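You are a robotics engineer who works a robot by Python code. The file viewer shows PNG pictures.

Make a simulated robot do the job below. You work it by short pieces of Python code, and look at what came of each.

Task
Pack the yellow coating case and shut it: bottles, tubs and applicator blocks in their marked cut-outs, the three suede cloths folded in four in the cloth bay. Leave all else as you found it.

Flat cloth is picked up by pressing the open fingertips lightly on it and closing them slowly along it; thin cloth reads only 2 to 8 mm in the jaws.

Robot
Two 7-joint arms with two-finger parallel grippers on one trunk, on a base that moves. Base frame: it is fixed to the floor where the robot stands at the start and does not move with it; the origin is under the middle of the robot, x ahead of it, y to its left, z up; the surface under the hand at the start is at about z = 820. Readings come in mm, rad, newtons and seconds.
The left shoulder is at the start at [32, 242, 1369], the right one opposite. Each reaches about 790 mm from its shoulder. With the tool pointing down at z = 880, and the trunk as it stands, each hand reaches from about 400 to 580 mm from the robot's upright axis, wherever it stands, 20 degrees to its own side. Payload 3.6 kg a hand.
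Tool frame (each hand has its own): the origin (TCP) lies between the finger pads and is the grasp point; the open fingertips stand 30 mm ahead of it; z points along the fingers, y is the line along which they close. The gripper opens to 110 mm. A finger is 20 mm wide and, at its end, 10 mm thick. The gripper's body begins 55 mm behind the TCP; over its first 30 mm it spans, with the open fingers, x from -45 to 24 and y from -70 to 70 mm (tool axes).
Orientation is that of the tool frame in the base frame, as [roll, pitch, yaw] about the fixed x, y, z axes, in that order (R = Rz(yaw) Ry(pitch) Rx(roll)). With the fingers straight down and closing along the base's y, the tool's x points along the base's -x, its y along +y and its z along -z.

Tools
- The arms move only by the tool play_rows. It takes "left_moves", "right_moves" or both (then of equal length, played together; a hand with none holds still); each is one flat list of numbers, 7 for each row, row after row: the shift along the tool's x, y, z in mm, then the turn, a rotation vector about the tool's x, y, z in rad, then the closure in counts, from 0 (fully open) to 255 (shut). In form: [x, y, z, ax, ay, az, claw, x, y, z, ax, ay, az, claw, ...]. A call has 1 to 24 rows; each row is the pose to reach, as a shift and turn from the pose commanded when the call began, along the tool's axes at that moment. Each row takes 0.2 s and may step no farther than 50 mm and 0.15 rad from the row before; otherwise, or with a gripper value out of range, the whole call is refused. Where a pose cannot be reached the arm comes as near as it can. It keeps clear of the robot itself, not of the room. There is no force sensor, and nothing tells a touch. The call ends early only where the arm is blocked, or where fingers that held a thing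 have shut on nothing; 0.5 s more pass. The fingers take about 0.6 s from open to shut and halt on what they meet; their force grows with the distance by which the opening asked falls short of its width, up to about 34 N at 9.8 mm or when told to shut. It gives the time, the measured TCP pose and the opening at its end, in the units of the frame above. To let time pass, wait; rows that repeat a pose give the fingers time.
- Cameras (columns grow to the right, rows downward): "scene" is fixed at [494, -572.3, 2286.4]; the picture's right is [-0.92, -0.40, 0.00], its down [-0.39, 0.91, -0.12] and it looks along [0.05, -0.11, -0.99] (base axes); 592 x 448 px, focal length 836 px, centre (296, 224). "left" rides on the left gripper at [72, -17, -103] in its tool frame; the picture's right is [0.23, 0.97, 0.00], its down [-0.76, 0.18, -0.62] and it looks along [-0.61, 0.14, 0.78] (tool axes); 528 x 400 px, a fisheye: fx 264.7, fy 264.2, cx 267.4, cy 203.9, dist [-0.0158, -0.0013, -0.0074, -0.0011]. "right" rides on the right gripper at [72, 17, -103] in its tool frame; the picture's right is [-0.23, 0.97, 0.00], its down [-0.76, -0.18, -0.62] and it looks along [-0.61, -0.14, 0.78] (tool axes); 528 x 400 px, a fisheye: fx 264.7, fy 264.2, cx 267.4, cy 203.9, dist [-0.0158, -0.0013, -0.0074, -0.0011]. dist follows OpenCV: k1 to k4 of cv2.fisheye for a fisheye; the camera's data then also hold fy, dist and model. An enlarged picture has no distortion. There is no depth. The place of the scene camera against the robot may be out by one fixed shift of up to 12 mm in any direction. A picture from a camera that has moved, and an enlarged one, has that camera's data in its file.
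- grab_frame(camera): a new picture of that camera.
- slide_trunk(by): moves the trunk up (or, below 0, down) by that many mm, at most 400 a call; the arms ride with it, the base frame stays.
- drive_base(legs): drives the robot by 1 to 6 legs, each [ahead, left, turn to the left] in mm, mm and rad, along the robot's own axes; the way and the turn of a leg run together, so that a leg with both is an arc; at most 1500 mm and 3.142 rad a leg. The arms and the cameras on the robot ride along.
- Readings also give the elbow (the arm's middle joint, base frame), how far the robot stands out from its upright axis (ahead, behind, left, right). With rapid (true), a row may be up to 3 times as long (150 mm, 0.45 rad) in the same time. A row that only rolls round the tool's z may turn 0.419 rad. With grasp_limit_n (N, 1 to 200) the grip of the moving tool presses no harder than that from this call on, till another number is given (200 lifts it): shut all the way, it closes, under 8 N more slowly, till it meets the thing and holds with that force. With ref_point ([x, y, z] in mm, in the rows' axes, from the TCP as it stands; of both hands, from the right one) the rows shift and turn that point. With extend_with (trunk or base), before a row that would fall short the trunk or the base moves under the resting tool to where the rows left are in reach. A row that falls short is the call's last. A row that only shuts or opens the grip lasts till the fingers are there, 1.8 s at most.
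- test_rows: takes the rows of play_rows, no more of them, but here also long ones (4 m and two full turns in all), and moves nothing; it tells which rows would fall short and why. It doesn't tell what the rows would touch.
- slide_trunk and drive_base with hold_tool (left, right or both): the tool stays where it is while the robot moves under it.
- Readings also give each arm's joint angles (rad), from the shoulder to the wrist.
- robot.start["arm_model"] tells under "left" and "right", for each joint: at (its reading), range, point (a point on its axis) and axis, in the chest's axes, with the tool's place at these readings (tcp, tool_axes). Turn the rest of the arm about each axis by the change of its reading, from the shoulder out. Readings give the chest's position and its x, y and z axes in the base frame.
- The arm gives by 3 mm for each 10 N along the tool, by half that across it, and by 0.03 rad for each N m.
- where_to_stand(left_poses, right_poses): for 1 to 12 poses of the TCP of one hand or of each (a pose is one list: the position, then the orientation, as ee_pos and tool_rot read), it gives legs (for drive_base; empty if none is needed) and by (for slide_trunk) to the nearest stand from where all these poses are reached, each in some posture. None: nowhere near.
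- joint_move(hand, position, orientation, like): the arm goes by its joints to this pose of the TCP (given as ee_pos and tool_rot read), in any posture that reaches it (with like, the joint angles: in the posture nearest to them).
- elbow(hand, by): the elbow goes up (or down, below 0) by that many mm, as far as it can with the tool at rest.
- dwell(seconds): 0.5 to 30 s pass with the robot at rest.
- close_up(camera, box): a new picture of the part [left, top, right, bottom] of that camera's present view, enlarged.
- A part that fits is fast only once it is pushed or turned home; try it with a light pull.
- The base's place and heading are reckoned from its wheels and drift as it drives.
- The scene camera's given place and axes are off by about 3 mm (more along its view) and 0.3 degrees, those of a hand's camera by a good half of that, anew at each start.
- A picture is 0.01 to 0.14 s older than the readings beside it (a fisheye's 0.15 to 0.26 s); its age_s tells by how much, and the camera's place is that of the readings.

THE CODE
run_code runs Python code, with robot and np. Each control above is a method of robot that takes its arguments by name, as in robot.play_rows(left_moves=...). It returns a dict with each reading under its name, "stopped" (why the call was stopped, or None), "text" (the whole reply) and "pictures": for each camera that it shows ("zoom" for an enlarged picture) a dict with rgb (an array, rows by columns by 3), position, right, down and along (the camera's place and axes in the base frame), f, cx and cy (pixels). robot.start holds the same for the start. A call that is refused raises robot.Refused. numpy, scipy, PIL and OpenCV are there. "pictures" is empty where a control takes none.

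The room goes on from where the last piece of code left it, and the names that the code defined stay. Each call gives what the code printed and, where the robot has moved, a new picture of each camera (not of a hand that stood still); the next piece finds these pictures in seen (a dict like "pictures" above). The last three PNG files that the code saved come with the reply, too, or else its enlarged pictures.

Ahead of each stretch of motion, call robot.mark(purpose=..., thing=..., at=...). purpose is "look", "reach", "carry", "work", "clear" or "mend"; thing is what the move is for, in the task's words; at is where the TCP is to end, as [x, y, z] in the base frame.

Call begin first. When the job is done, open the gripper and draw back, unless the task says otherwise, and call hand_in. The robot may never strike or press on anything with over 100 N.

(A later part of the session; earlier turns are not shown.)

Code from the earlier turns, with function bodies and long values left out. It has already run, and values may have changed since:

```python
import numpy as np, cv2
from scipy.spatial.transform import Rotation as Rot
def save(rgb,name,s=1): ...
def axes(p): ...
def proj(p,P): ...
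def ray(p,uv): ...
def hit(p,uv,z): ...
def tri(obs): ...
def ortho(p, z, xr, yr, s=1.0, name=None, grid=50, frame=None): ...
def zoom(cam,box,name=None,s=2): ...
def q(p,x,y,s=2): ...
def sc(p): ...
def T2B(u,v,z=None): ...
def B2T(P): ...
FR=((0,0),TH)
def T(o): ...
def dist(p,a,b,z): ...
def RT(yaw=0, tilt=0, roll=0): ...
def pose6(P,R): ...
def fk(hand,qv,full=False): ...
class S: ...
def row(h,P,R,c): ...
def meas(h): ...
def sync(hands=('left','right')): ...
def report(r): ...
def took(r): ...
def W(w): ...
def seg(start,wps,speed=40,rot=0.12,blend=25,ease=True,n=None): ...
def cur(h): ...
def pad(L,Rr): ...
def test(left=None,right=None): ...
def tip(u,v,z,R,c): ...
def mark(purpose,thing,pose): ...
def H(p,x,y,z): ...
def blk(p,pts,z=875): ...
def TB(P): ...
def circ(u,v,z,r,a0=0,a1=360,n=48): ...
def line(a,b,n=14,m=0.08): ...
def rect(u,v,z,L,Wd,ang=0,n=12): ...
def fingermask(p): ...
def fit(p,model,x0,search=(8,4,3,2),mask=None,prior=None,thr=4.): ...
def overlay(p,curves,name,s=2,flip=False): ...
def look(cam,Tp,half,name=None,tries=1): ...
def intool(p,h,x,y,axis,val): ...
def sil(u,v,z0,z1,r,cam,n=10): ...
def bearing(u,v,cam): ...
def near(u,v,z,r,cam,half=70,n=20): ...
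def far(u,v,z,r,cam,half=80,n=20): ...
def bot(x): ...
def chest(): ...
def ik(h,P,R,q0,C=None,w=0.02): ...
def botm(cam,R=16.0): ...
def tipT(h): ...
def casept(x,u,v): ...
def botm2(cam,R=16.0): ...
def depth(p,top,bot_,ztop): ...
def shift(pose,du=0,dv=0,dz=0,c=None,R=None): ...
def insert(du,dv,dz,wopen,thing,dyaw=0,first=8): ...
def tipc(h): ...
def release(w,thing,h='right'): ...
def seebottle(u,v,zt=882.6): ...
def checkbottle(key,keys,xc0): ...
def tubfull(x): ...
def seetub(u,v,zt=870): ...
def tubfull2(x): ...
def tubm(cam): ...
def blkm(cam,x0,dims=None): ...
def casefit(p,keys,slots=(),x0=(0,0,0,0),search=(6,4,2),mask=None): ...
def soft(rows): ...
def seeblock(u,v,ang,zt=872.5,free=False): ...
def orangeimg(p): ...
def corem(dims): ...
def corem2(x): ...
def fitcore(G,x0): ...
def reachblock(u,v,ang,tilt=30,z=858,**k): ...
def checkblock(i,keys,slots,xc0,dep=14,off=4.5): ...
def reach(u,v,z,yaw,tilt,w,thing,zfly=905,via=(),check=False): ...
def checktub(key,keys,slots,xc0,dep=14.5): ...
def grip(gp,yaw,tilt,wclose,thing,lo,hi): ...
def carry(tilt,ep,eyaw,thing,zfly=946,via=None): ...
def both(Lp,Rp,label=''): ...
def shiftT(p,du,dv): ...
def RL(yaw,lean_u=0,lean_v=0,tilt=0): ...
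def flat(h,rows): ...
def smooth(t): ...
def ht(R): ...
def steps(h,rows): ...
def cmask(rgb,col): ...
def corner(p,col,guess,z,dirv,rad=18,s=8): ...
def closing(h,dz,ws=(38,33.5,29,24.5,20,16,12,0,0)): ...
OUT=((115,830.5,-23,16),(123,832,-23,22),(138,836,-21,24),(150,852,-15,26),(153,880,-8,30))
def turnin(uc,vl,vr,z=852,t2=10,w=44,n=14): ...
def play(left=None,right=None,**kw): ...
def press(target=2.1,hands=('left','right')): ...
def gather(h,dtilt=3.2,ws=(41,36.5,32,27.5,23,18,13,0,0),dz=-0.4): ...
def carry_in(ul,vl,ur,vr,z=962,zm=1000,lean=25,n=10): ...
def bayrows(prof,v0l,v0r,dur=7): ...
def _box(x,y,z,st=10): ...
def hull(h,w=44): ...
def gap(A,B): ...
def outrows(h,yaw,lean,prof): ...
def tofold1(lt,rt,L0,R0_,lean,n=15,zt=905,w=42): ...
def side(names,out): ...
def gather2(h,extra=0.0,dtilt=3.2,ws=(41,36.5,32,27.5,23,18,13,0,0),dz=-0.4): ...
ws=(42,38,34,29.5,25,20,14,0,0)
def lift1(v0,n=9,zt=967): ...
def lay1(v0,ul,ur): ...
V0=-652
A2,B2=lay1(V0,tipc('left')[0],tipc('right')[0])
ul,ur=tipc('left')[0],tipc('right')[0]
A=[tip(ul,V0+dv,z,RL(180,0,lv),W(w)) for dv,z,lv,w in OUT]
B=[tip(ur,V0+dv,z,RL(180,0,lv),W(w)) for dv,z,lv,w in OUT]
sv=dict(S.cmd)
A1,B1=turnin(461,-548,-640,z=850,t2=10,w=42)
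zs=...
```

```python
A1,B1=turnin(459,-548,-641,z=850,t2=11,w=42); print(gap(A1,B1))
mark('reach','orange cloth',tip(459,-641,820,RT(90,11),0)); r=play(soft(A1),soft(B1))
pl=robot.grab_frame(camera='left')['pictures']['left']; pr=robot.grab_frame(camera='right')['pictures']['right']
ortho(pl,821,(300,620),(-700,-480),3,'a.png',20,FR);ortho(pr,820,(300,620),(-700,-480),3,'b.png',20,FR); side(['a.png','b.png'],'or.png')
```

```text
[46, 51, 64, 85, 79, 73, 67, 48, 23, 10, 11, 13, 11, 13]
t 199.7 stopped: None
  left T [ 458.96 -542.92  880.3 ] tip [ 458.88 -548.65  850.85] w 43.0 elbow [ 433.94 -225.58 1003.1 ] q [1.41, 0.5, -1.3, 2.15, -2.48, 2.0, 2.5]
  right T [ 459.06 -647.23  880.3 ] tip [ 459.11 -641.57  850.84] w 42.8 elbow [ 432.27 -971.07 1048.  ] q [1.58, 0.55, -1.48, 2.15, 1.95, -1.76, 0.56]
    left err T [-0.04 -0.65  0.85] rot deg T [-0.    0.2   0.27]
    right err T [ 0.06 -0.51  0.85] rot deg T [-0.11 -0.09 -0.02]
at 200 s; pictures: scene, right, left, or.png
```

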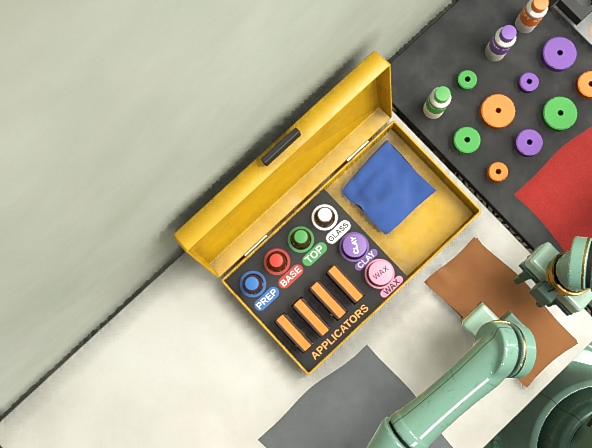

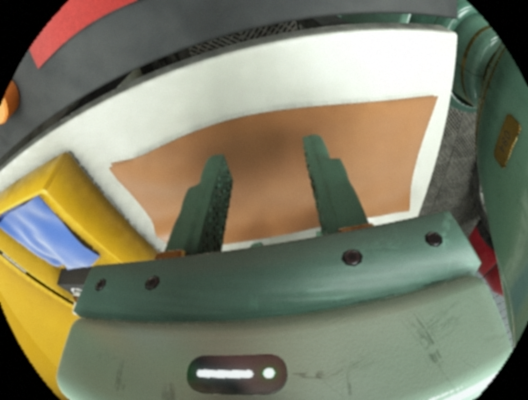

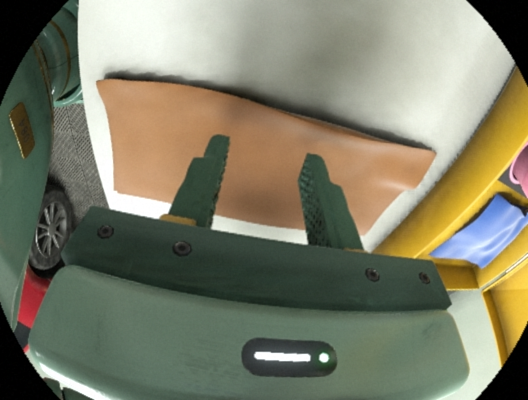

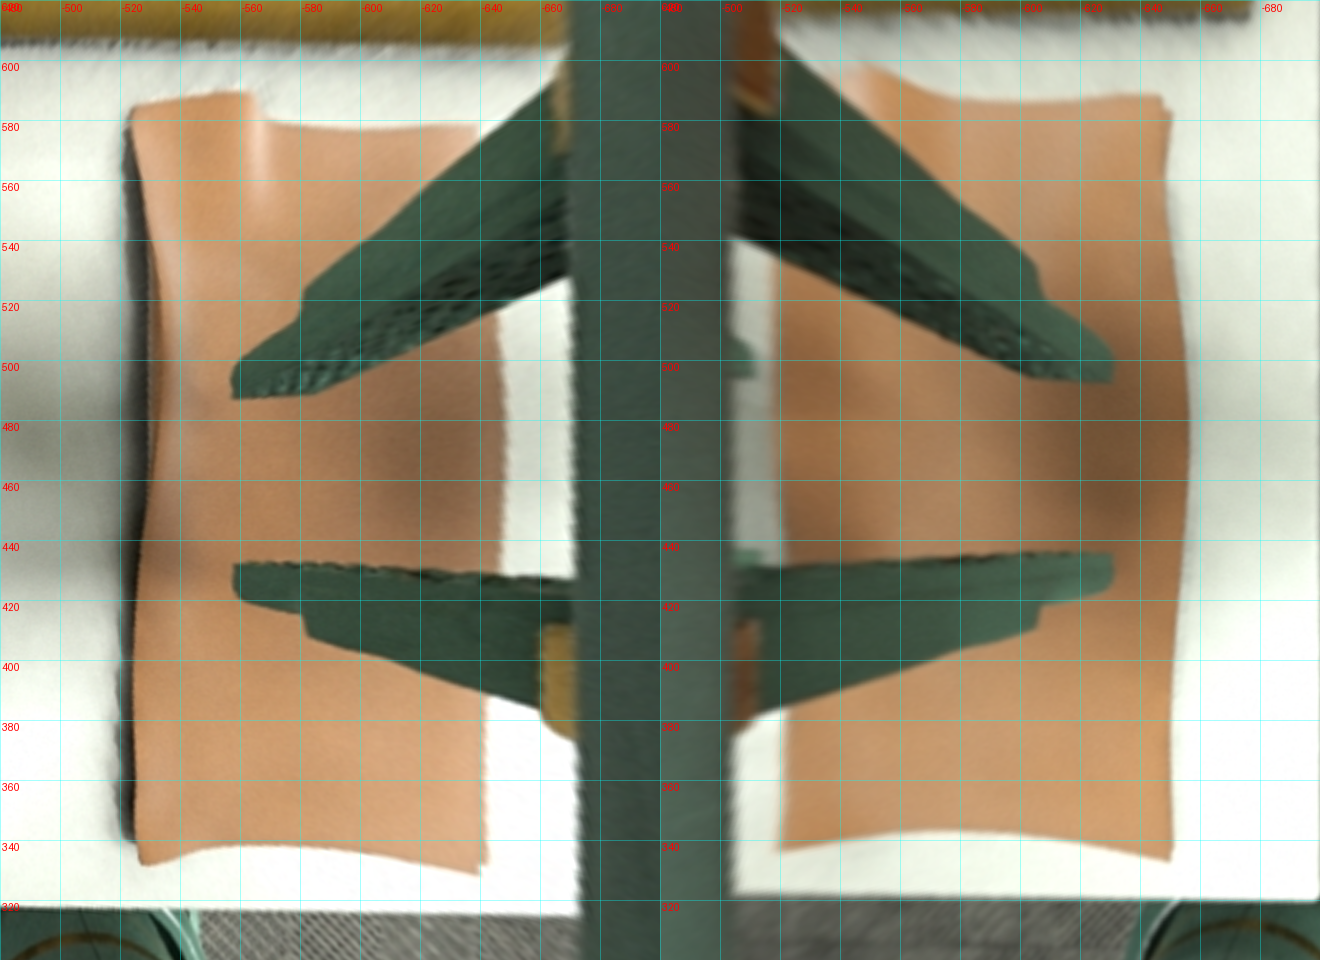

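```python
A=[tip(459.5,-547.5,z,RT(270,11),W(42)) for z in (840,828,821.5,819.0)]
B=[tip(460.5,-639.5,z,RT(90,11),W(42)) for z in (840,828,821,818.0)]
r=play(A,B)
```

```text
t 201.5 stopped: None
  left T [ 460.11 -542.31  851.  ] tip [ 460.02 -548.1   821.56] w 42.8 elbow [ 426.56 -223.66  987.1 ] q [1.35, 0.51, -1.33, 2.13, -2.52, 1.94, 2.49]
  right T [ 460.91 -645.23  849.2 ] tip [ 461.   -639.44  819.76] w 42.8 elbow [ 426.9  -969.26 1025.9 ] q [1.5, 0.54, -1.5, 2.13, 1.84, -1.73, 0.51]
    left err T [ 0.61 -0.54  2.55] rot deg T [-0.12  0.2   0.15]
    right err T [ 0.41 -0.    1.75] rot deg T [ 0.12 -0.2   0.13]
at 202 s; pictures: scene, right, left
```

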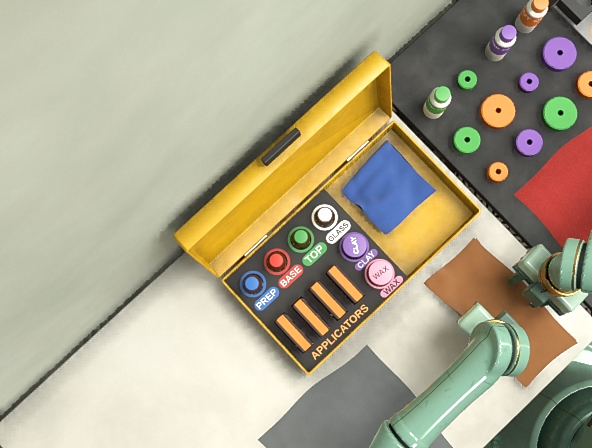

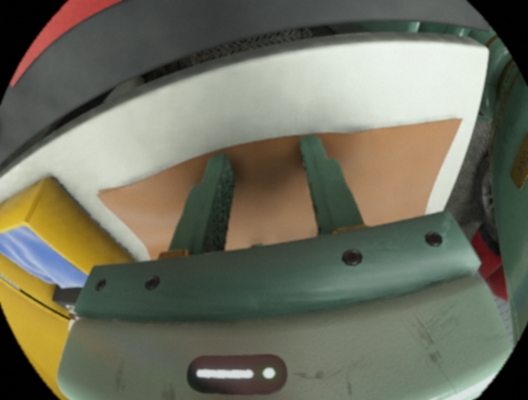

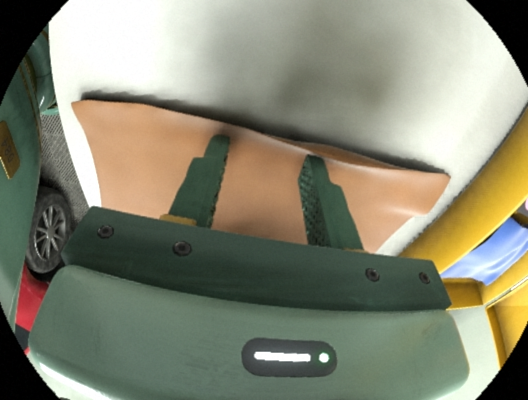

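```python
r=play(gather2('left',0.0,ws=ws),gather2('right',0.7,ws=ws))
zl=look('left',tipT('left'),110,'zl.png'); zr=look('right',tipT('right'),110,'zr.png'); zs=look('scene',(455,-590,822),100); ortho(zs,823,(300,620),(-700,-480),3,'or.png',20,FR)
```

```text
t 203.8 stopped: None
  left T [ 459.78 -540.82  851.3 ] tip [ 459.72 -548.12  822.2 ] w 8.5 elbow [ 418.91 -213.58  980.  ] q [1.31, 0.54, -1.29, 2.14, -2.51, 1.89, 2.49]
  right T [ 460.12 -646.66  849.4 ] tip [ 460.18 -639.36  820.3 ] w 7.5 elbow [ 419.21 -979.15 1018.9 ] q [1.47, 0.58, -1.47, 2.15, 1.81, -1.68, 0.47]
    left err T [ 0.28 -0.8   3.07] rot deg T [0.1  0.2  0.26]
    right err T [-0.38  0.32  2.87] rot deg T [-0.11 -0.09 -0.14]
at 204 s; pictures: scene, right, left, zl.png, zr.png, or.png
```

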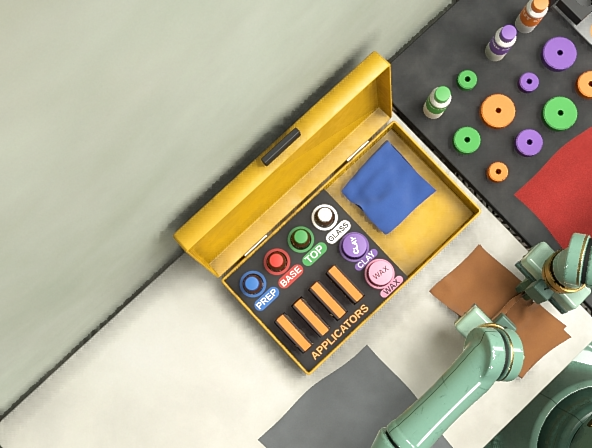

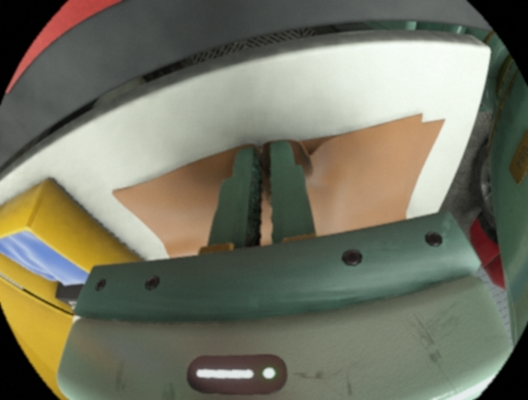

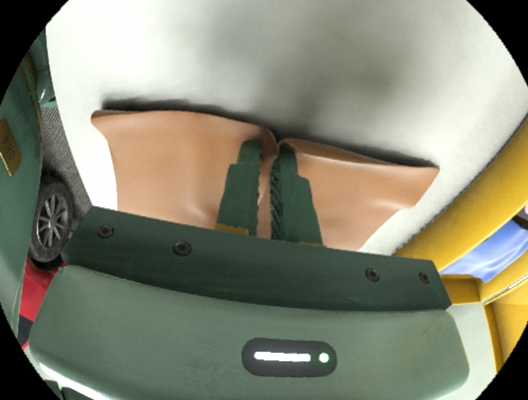

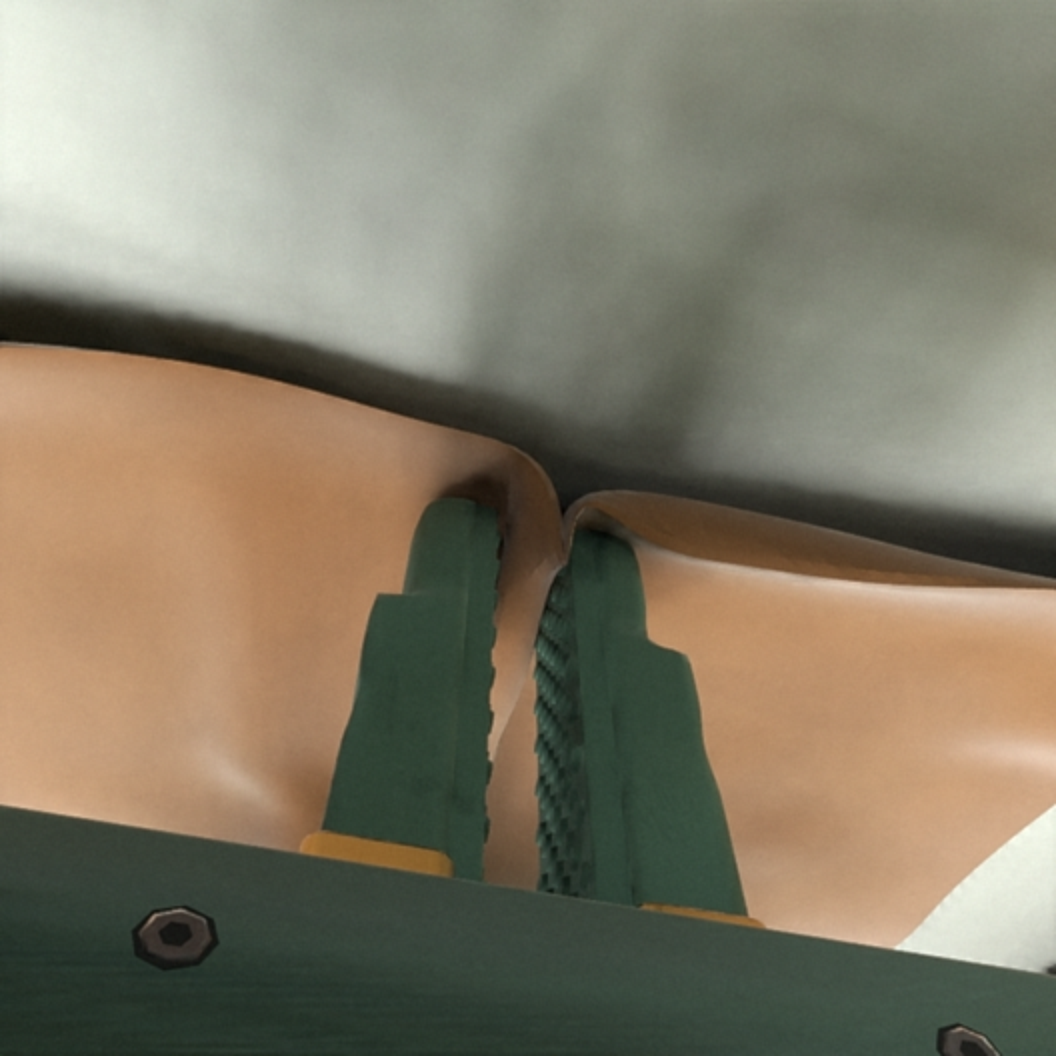

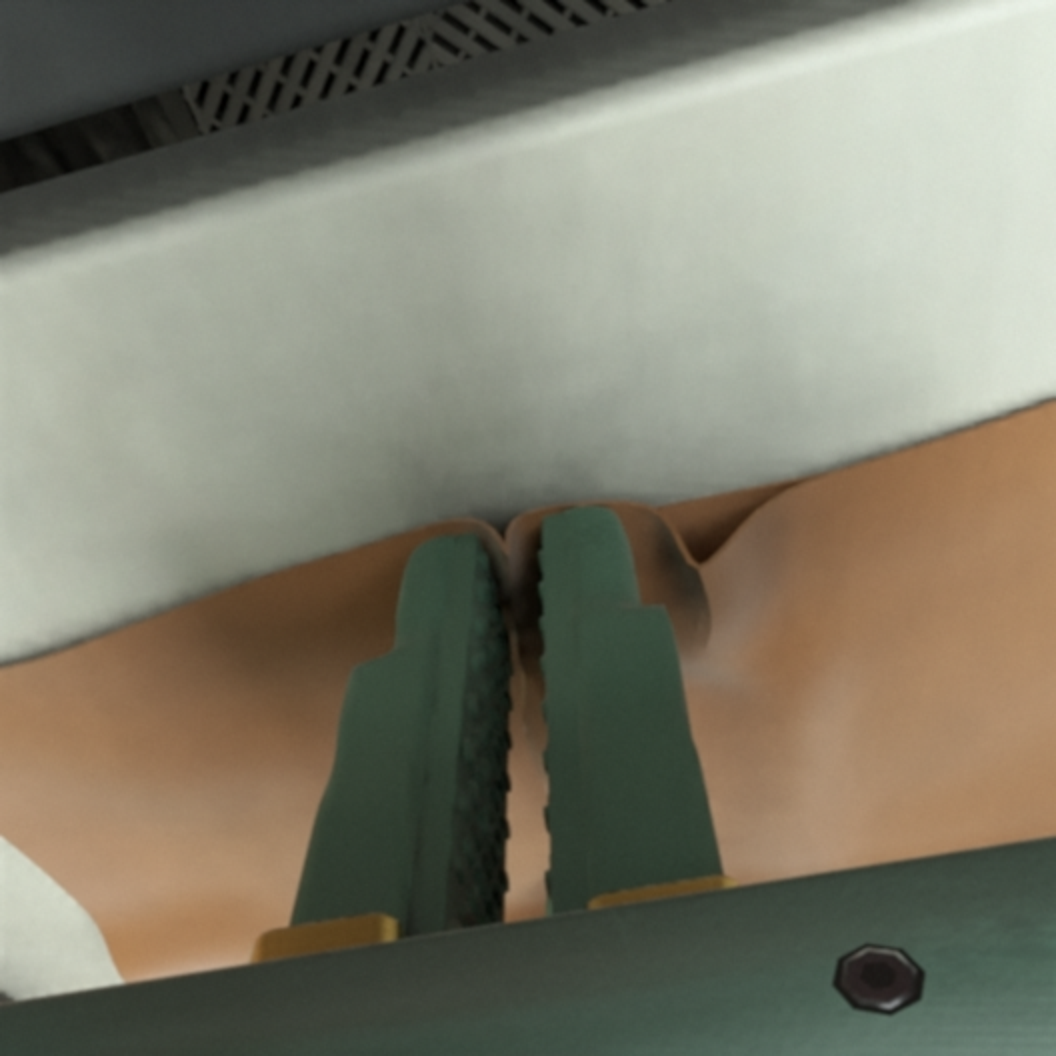

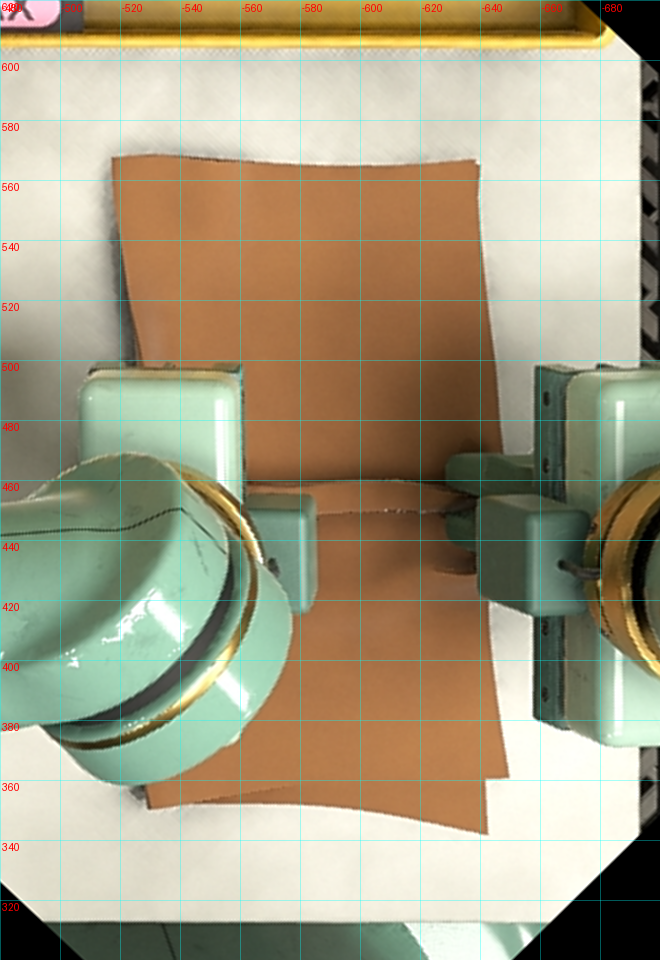

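```python
class F2: pass
def start2():
    F2.t={h:tipc(h) for h in ('left','right')}; F2.R={h:cur(h)[1] for h in ('left','right')}
def rows2(prof):
    """prof: (u of left tip, dv, z of left tip, lean, opening or None): both hands move as one rigid pair"""
    out={}
    for h in ('left','right'):
        d=F2.t[h]-F2.t['left']; rows=[]
        for u,dv,z,ln,w in prof:
            R=Rot.from_rotvec(T2B(0,-np.radians(ln),0)).as_matrix()@F2.R[h]
            rows.append(tip(u+d[0],F2.t[h][1]+dv,z+d[2],R,255 if w is None else W(w)))
        out[h]=rows
    return out['left'],out['right']
start2(); print(F2.t)
u0=F2.t['left'][0]
UP=[(u0,0,824,0,None),(u0,0,833,0,None),(u0+1,0,852,0,None),(u0+3,-1,880,0,None),(u0+8,-2,910,0,None),(u0+20,-3,937,0,None),(u0+40,-4,952,0,None),(u0+58,-5,955,0,None),(u0+62,-5,955,0,None)]
COMB=[(545,-5,953,0,None),(578,-5,947,0,None),(612,-5,938,0,None),(644,-5,925,0,None),(672,-5,909,0,None),(696,-5,893,1,None),(715,-5,879,2,None),(731,-5,867,4,None),(743,-5,858,6,None),(749,-5,853,7,None),(750,-5,852,7,None)]
A,B=rows2(UP+COMB)
if test(A,B):
    A,B=rows2(UP); mark('carry','orange cloth',rows2(COMB)[1][-1]); r=play(A,B)
    zl=zoom('left',[140,0,420,270],'zl.png'); zr=zoom('right',[110,10,400,280],'zr.png')
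```

```text
{'left': array([ 459.5 , -547.38,  819.14]), 'right': array([ 460.5 , -639.62,  817.44])}
test 20 rows: every row is in reach
t 206.2 stopped: None
  left T [ 521.04 -546.02  984.8 ] tip [ 520.96 -553.33  955.7 ] w 2.8 elbow [ 454.91 -236.19 1069.1 ] q [1.63, 0.46, -1.16, 1.92, -2.28, 2.08, 2.31]
  right T [ 523.08 -651.78  983.5 ] tip [ 523.06 -644.53  954.39] w 2.8 elbow [ 438.63 -968.41 1110.2 ] q [1.78, 0.54, -1.36, 1.92, 2.27, -1.85, 0.4]
    left err T [-0.46 -1.    0.72] rot deg T [0.1  0.2  0.14]
    right err T [0.58 0.2  1.12] rot deg T [-0.22  0.09 -0.21]
at 208 s; pictures: scene, right, left, zl.png, zr.png
```

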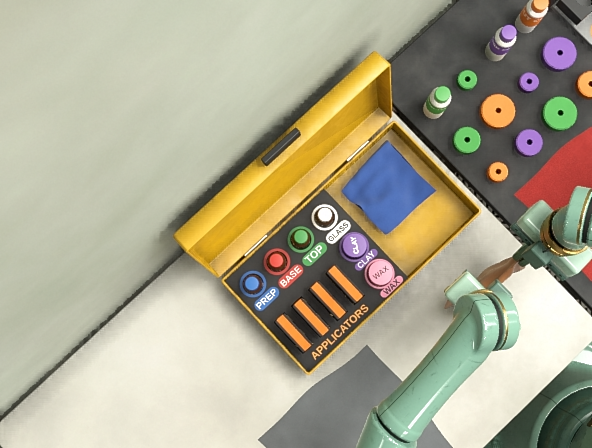

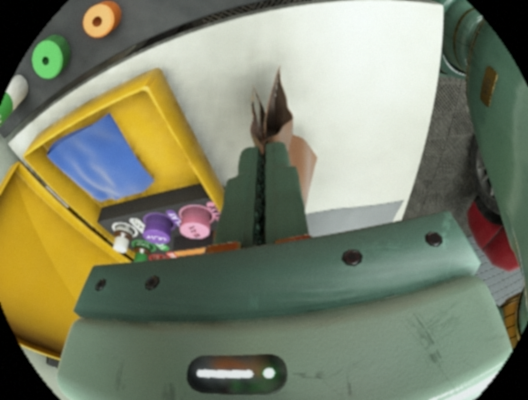

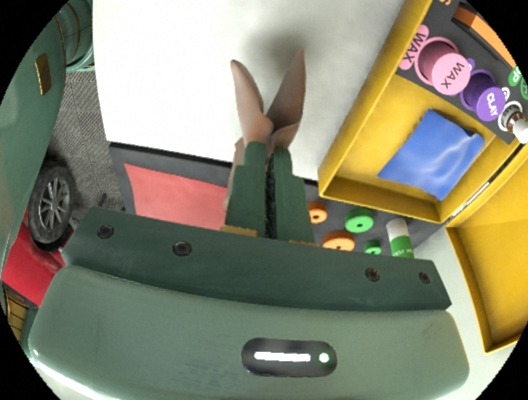

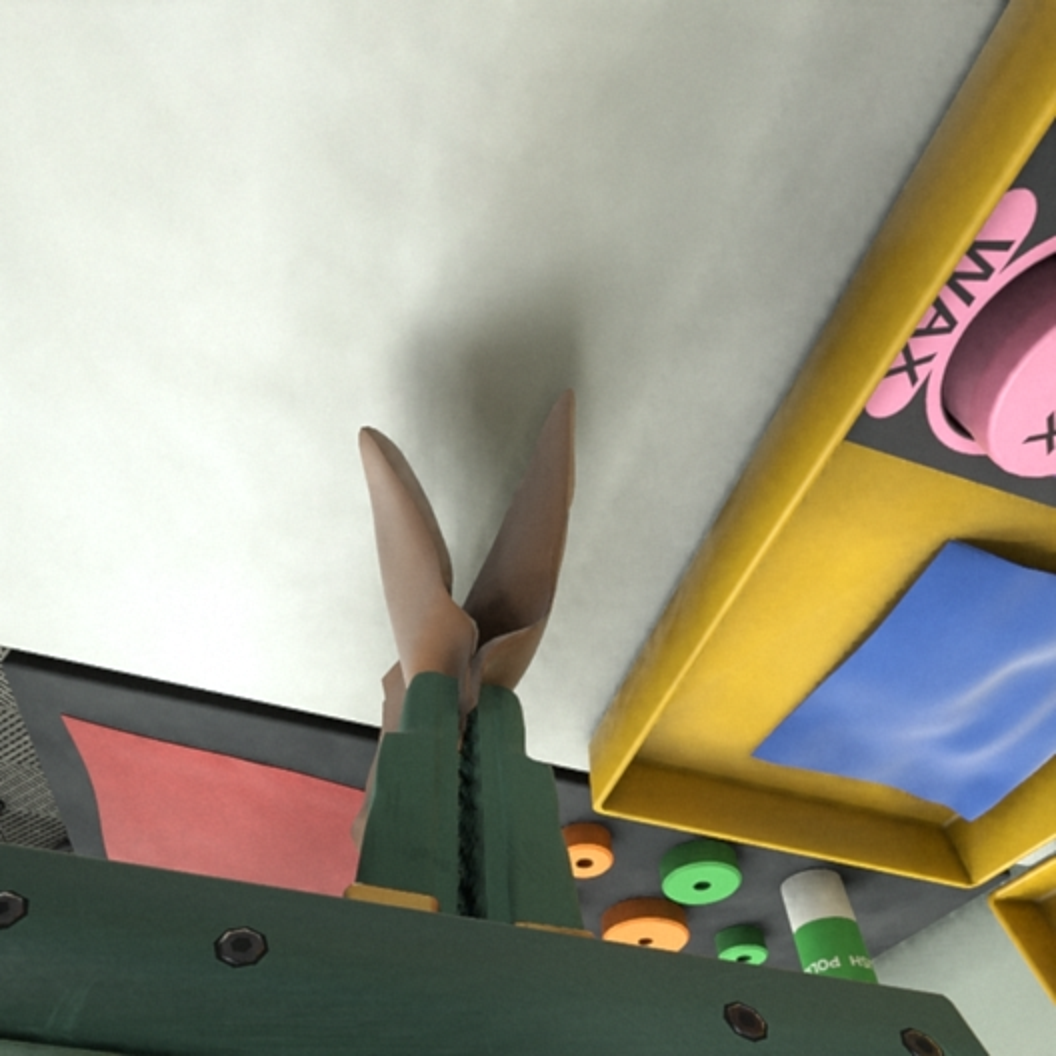

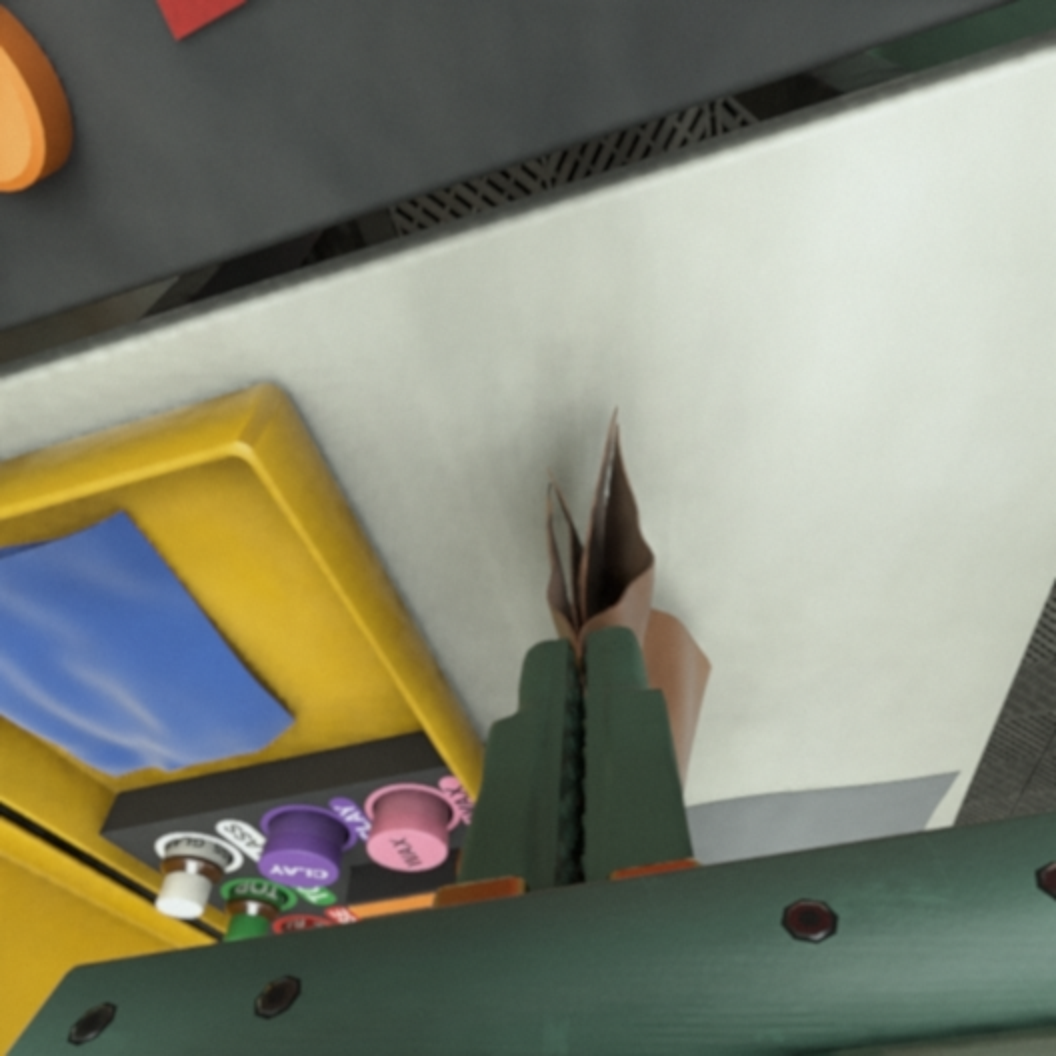

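```python
def onray(p,x,y,h,L):
    o=B2T(p['position']); d=B2T(ray(*q(p,x,y))); t=tipT(h); b=d@(o-t); c=(o-t)@(o-t)-L*L; s=-b+np.sqrt(max(b*b-c,0)); return o+s*d
for nm,p,xy,h in (('farL',zl,(570,390),'left'),('nearL',zl,(363,430),'left'),('farR',zr,(551,483),'right'),('nearR',zr,(616,408),'right')):
    print(nm,[onray(p,*xy,h,L) for L in (95,110)])
print('nearL tri',T([q(zl,363,430),q(zr,710,665)]))
zs=look('scene',(520,-590,900),60,'zs.png')
```

```text
farL [array([ 534.34, -508.57,  872.98]), array([ 537.28, -514.22,  854.19])]
nearL [array([ 482.87, -532.  ,  871.32]), array([ 481.04, -539.17,  854.18])]
farR [array([ 530.82, -642.67,  859.72]), array([ 532.59, -635.31,  845.19])]
nearR [array([ 505.82, -661.03,  862.43]), array([ 505.83, -654.16,  846.17])]
nearL tri (array([ 483.26, -540.27,  851.35]), array([2.5, 2.5]))
at 208 s; pictures: zs.png
```

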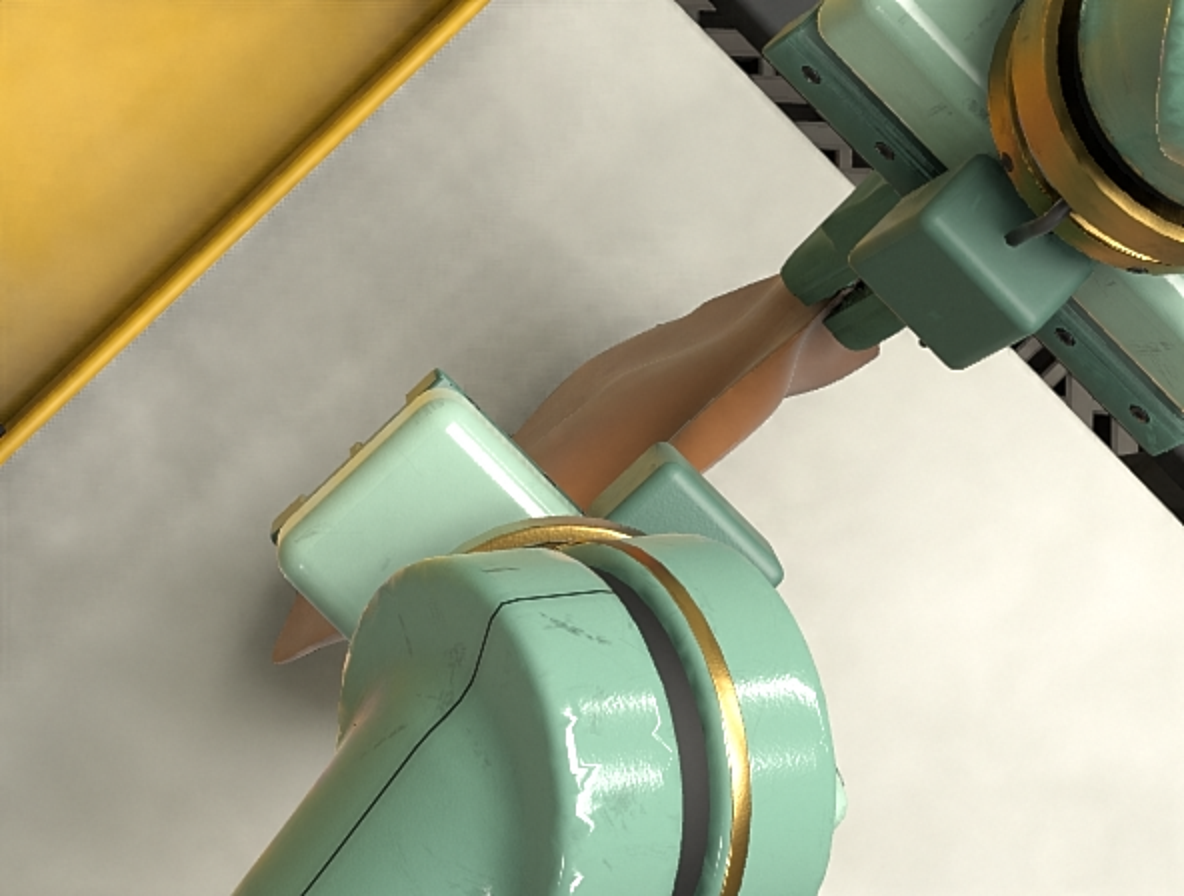

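```python
COMB=[(540,-6,951,0,None),(568,-8,941,0,None),(600,-9,933,0,None),(633,-10,924,0,None),(663,-10,911,0,None),(689,-10,896,1,None),(710,-10,882,2,None),(727,-9,870,4,None),(739,-9,861,6,None),(745,-8,856,7,None),(746,-8,855,7,None)]
A,B=rows2(COMB)
if test(A,B):
    r=play(A,B)
    zl=zoom('left',[90,0,400,270],'zl.png'); zr=zoom('right',[170,10,470,280],'zr.png'); zs=sc(zoom('scene',[340,120,480,260],'zs.png'))
```

```text
test 11 rows: every row is in reach
t 210.2 stopped: None
  left T [ 742.81 -548.72  884.9 ] tip [ 746.12 -556.14  856.02] w 2.8 elbow [ 473.32 -351.52 1059.9 ] q [1.62, 0.08, -1.27, 0.75, -2.27, 1.67, 1.68]
  right T [ 743.71 -654.86  883.3 ] tip [ 747.19 -647.5   854.43] w 2.8 elbow [ 466.98 -840.5  1057.  ] q [1.61, 0.11, -1.25, 0.76, 1.87, -1.68, -0.49]
    left err T [ 0.35 -0.7   1.03] rot deg T [-0.1   0.41 -0.15]
    right err T [0.25 0.12 1.13] rot deg T [-0.    0.13 -0.02]
at 210 s; pictures: scene, right, left, zl.png, zr.png, zs.png
```

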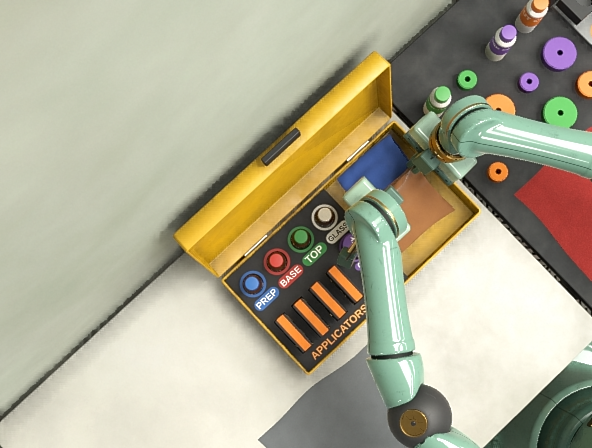

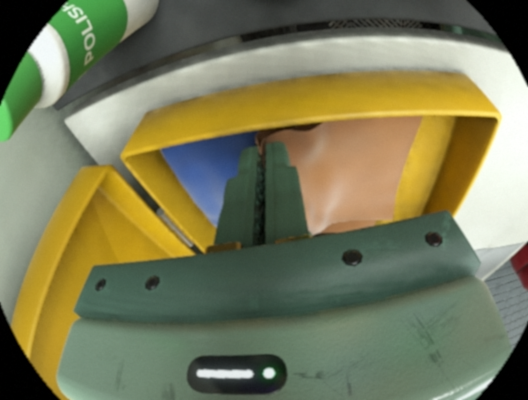

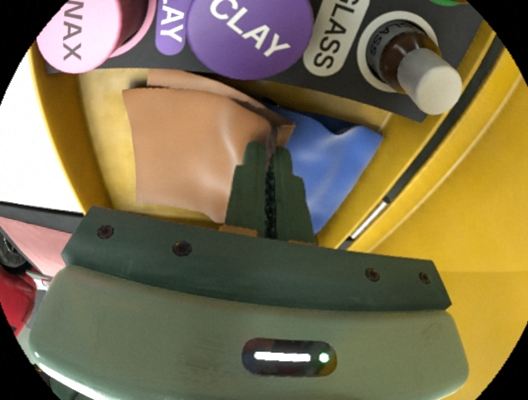

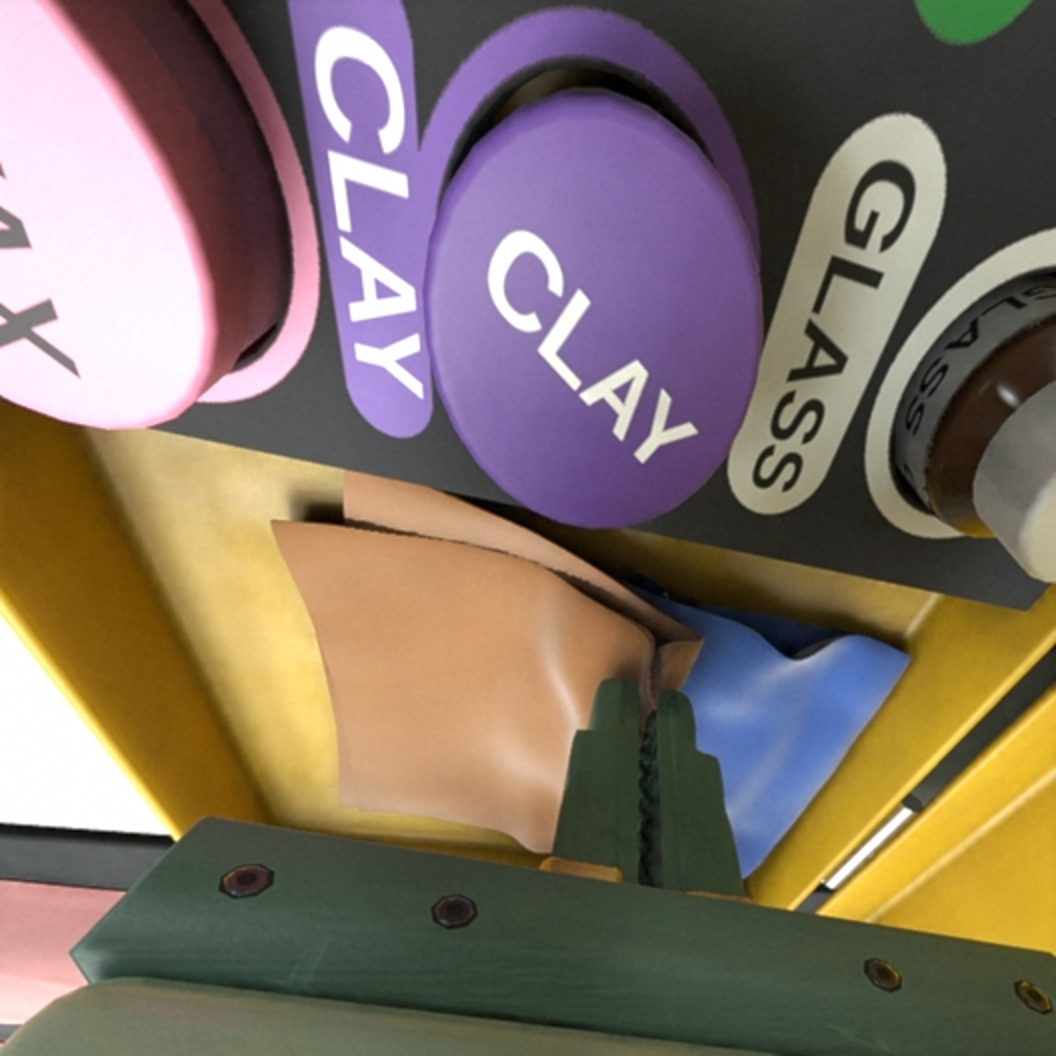

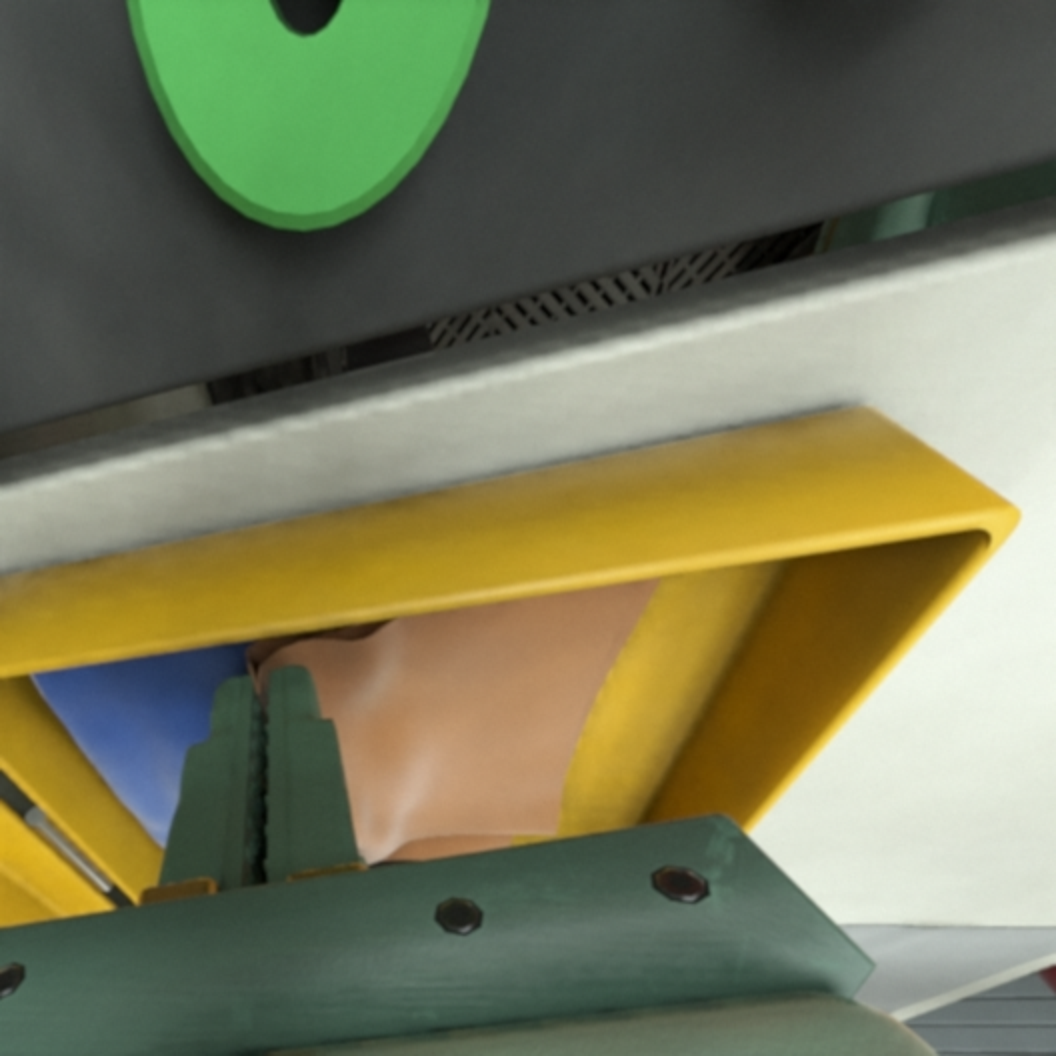

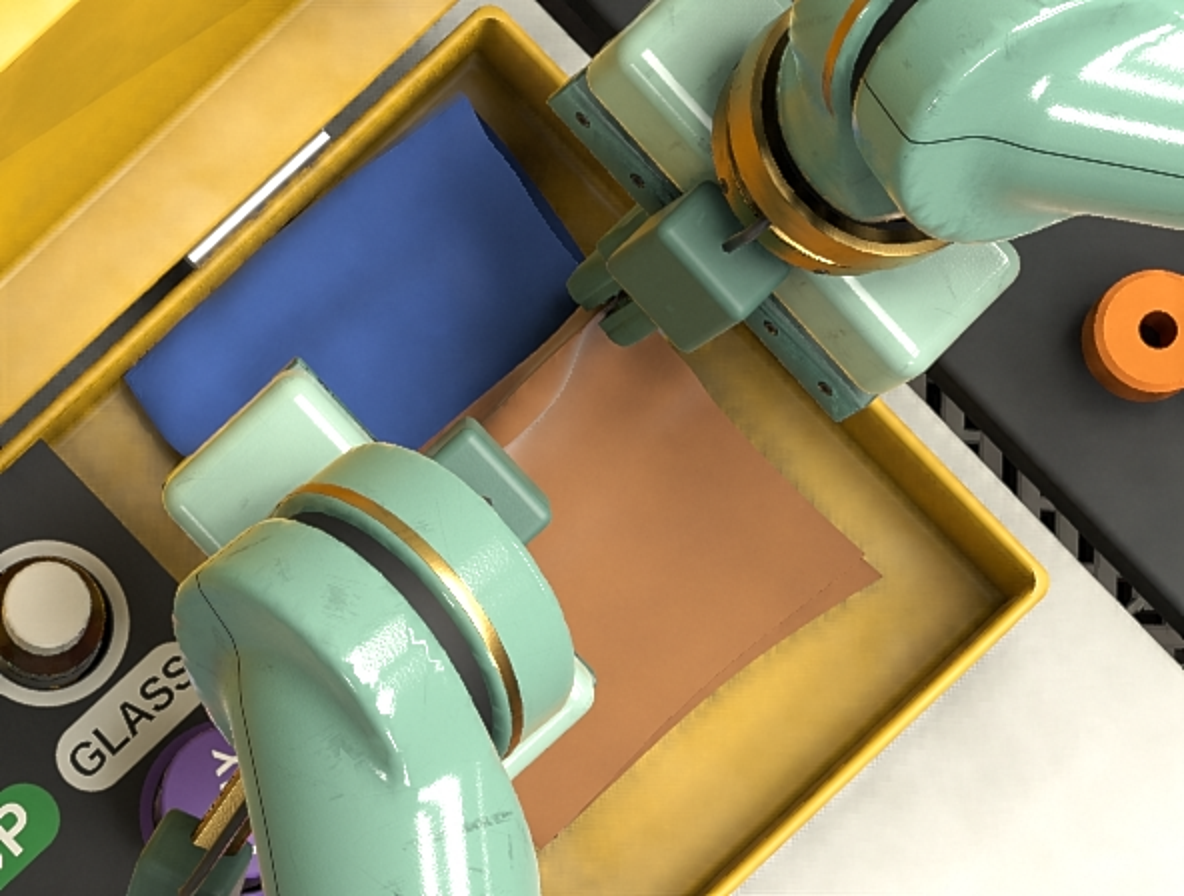

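```python
REL=[(748,-8,851,7.5,None),(749,-8,850,8,9),(750,-8,851,8,15),(753,-8,855,9,19),(756,-8,863,10,20),(756,-8,877,10,20),(750,-8,896,10,20)]
A0,B0=rows2(REL)
if test(A0,B0):
    mark('clear','orange cloth',B0[-1]); r=play(A0,B0)
    zl=zoom('left',[90,0,400,270],'zl.png'); zs=sc(zoom('scene',[340,120,480,260],'zs.png'))
```

```text
test 7 rows: every row is in reach
t 212.1 stopped: None
  left T [ 744.6  -547.83  925.  ] tip [ 749.57 -555.2   896.35] w 18.5 elbow [ 476.06 -337.24 1076.9 ] q [1.68, 0.13, -1.27, 0.86, -2.29, 1.7, 1.74]
  right T [ 745.73 -655.51  923.5 ] tip [ 750.82 -648.1   894.88] w 19.0 elbow [ 468.27 -854.01 1072.  ] q [1.66, 0.15, -1.23, 0.86, 1.87, -1.72, -0.41]
    left err T [-0.35  0.19  0.36] rot deg T [ 0.01  0.13 -0.13]
    right err T [-0.22 -0.53  0.56] rot deg T [ 0.12 -0.03 -0.12]
at 212 s; pictures: scene, right, left, zl.png, zs.png
```

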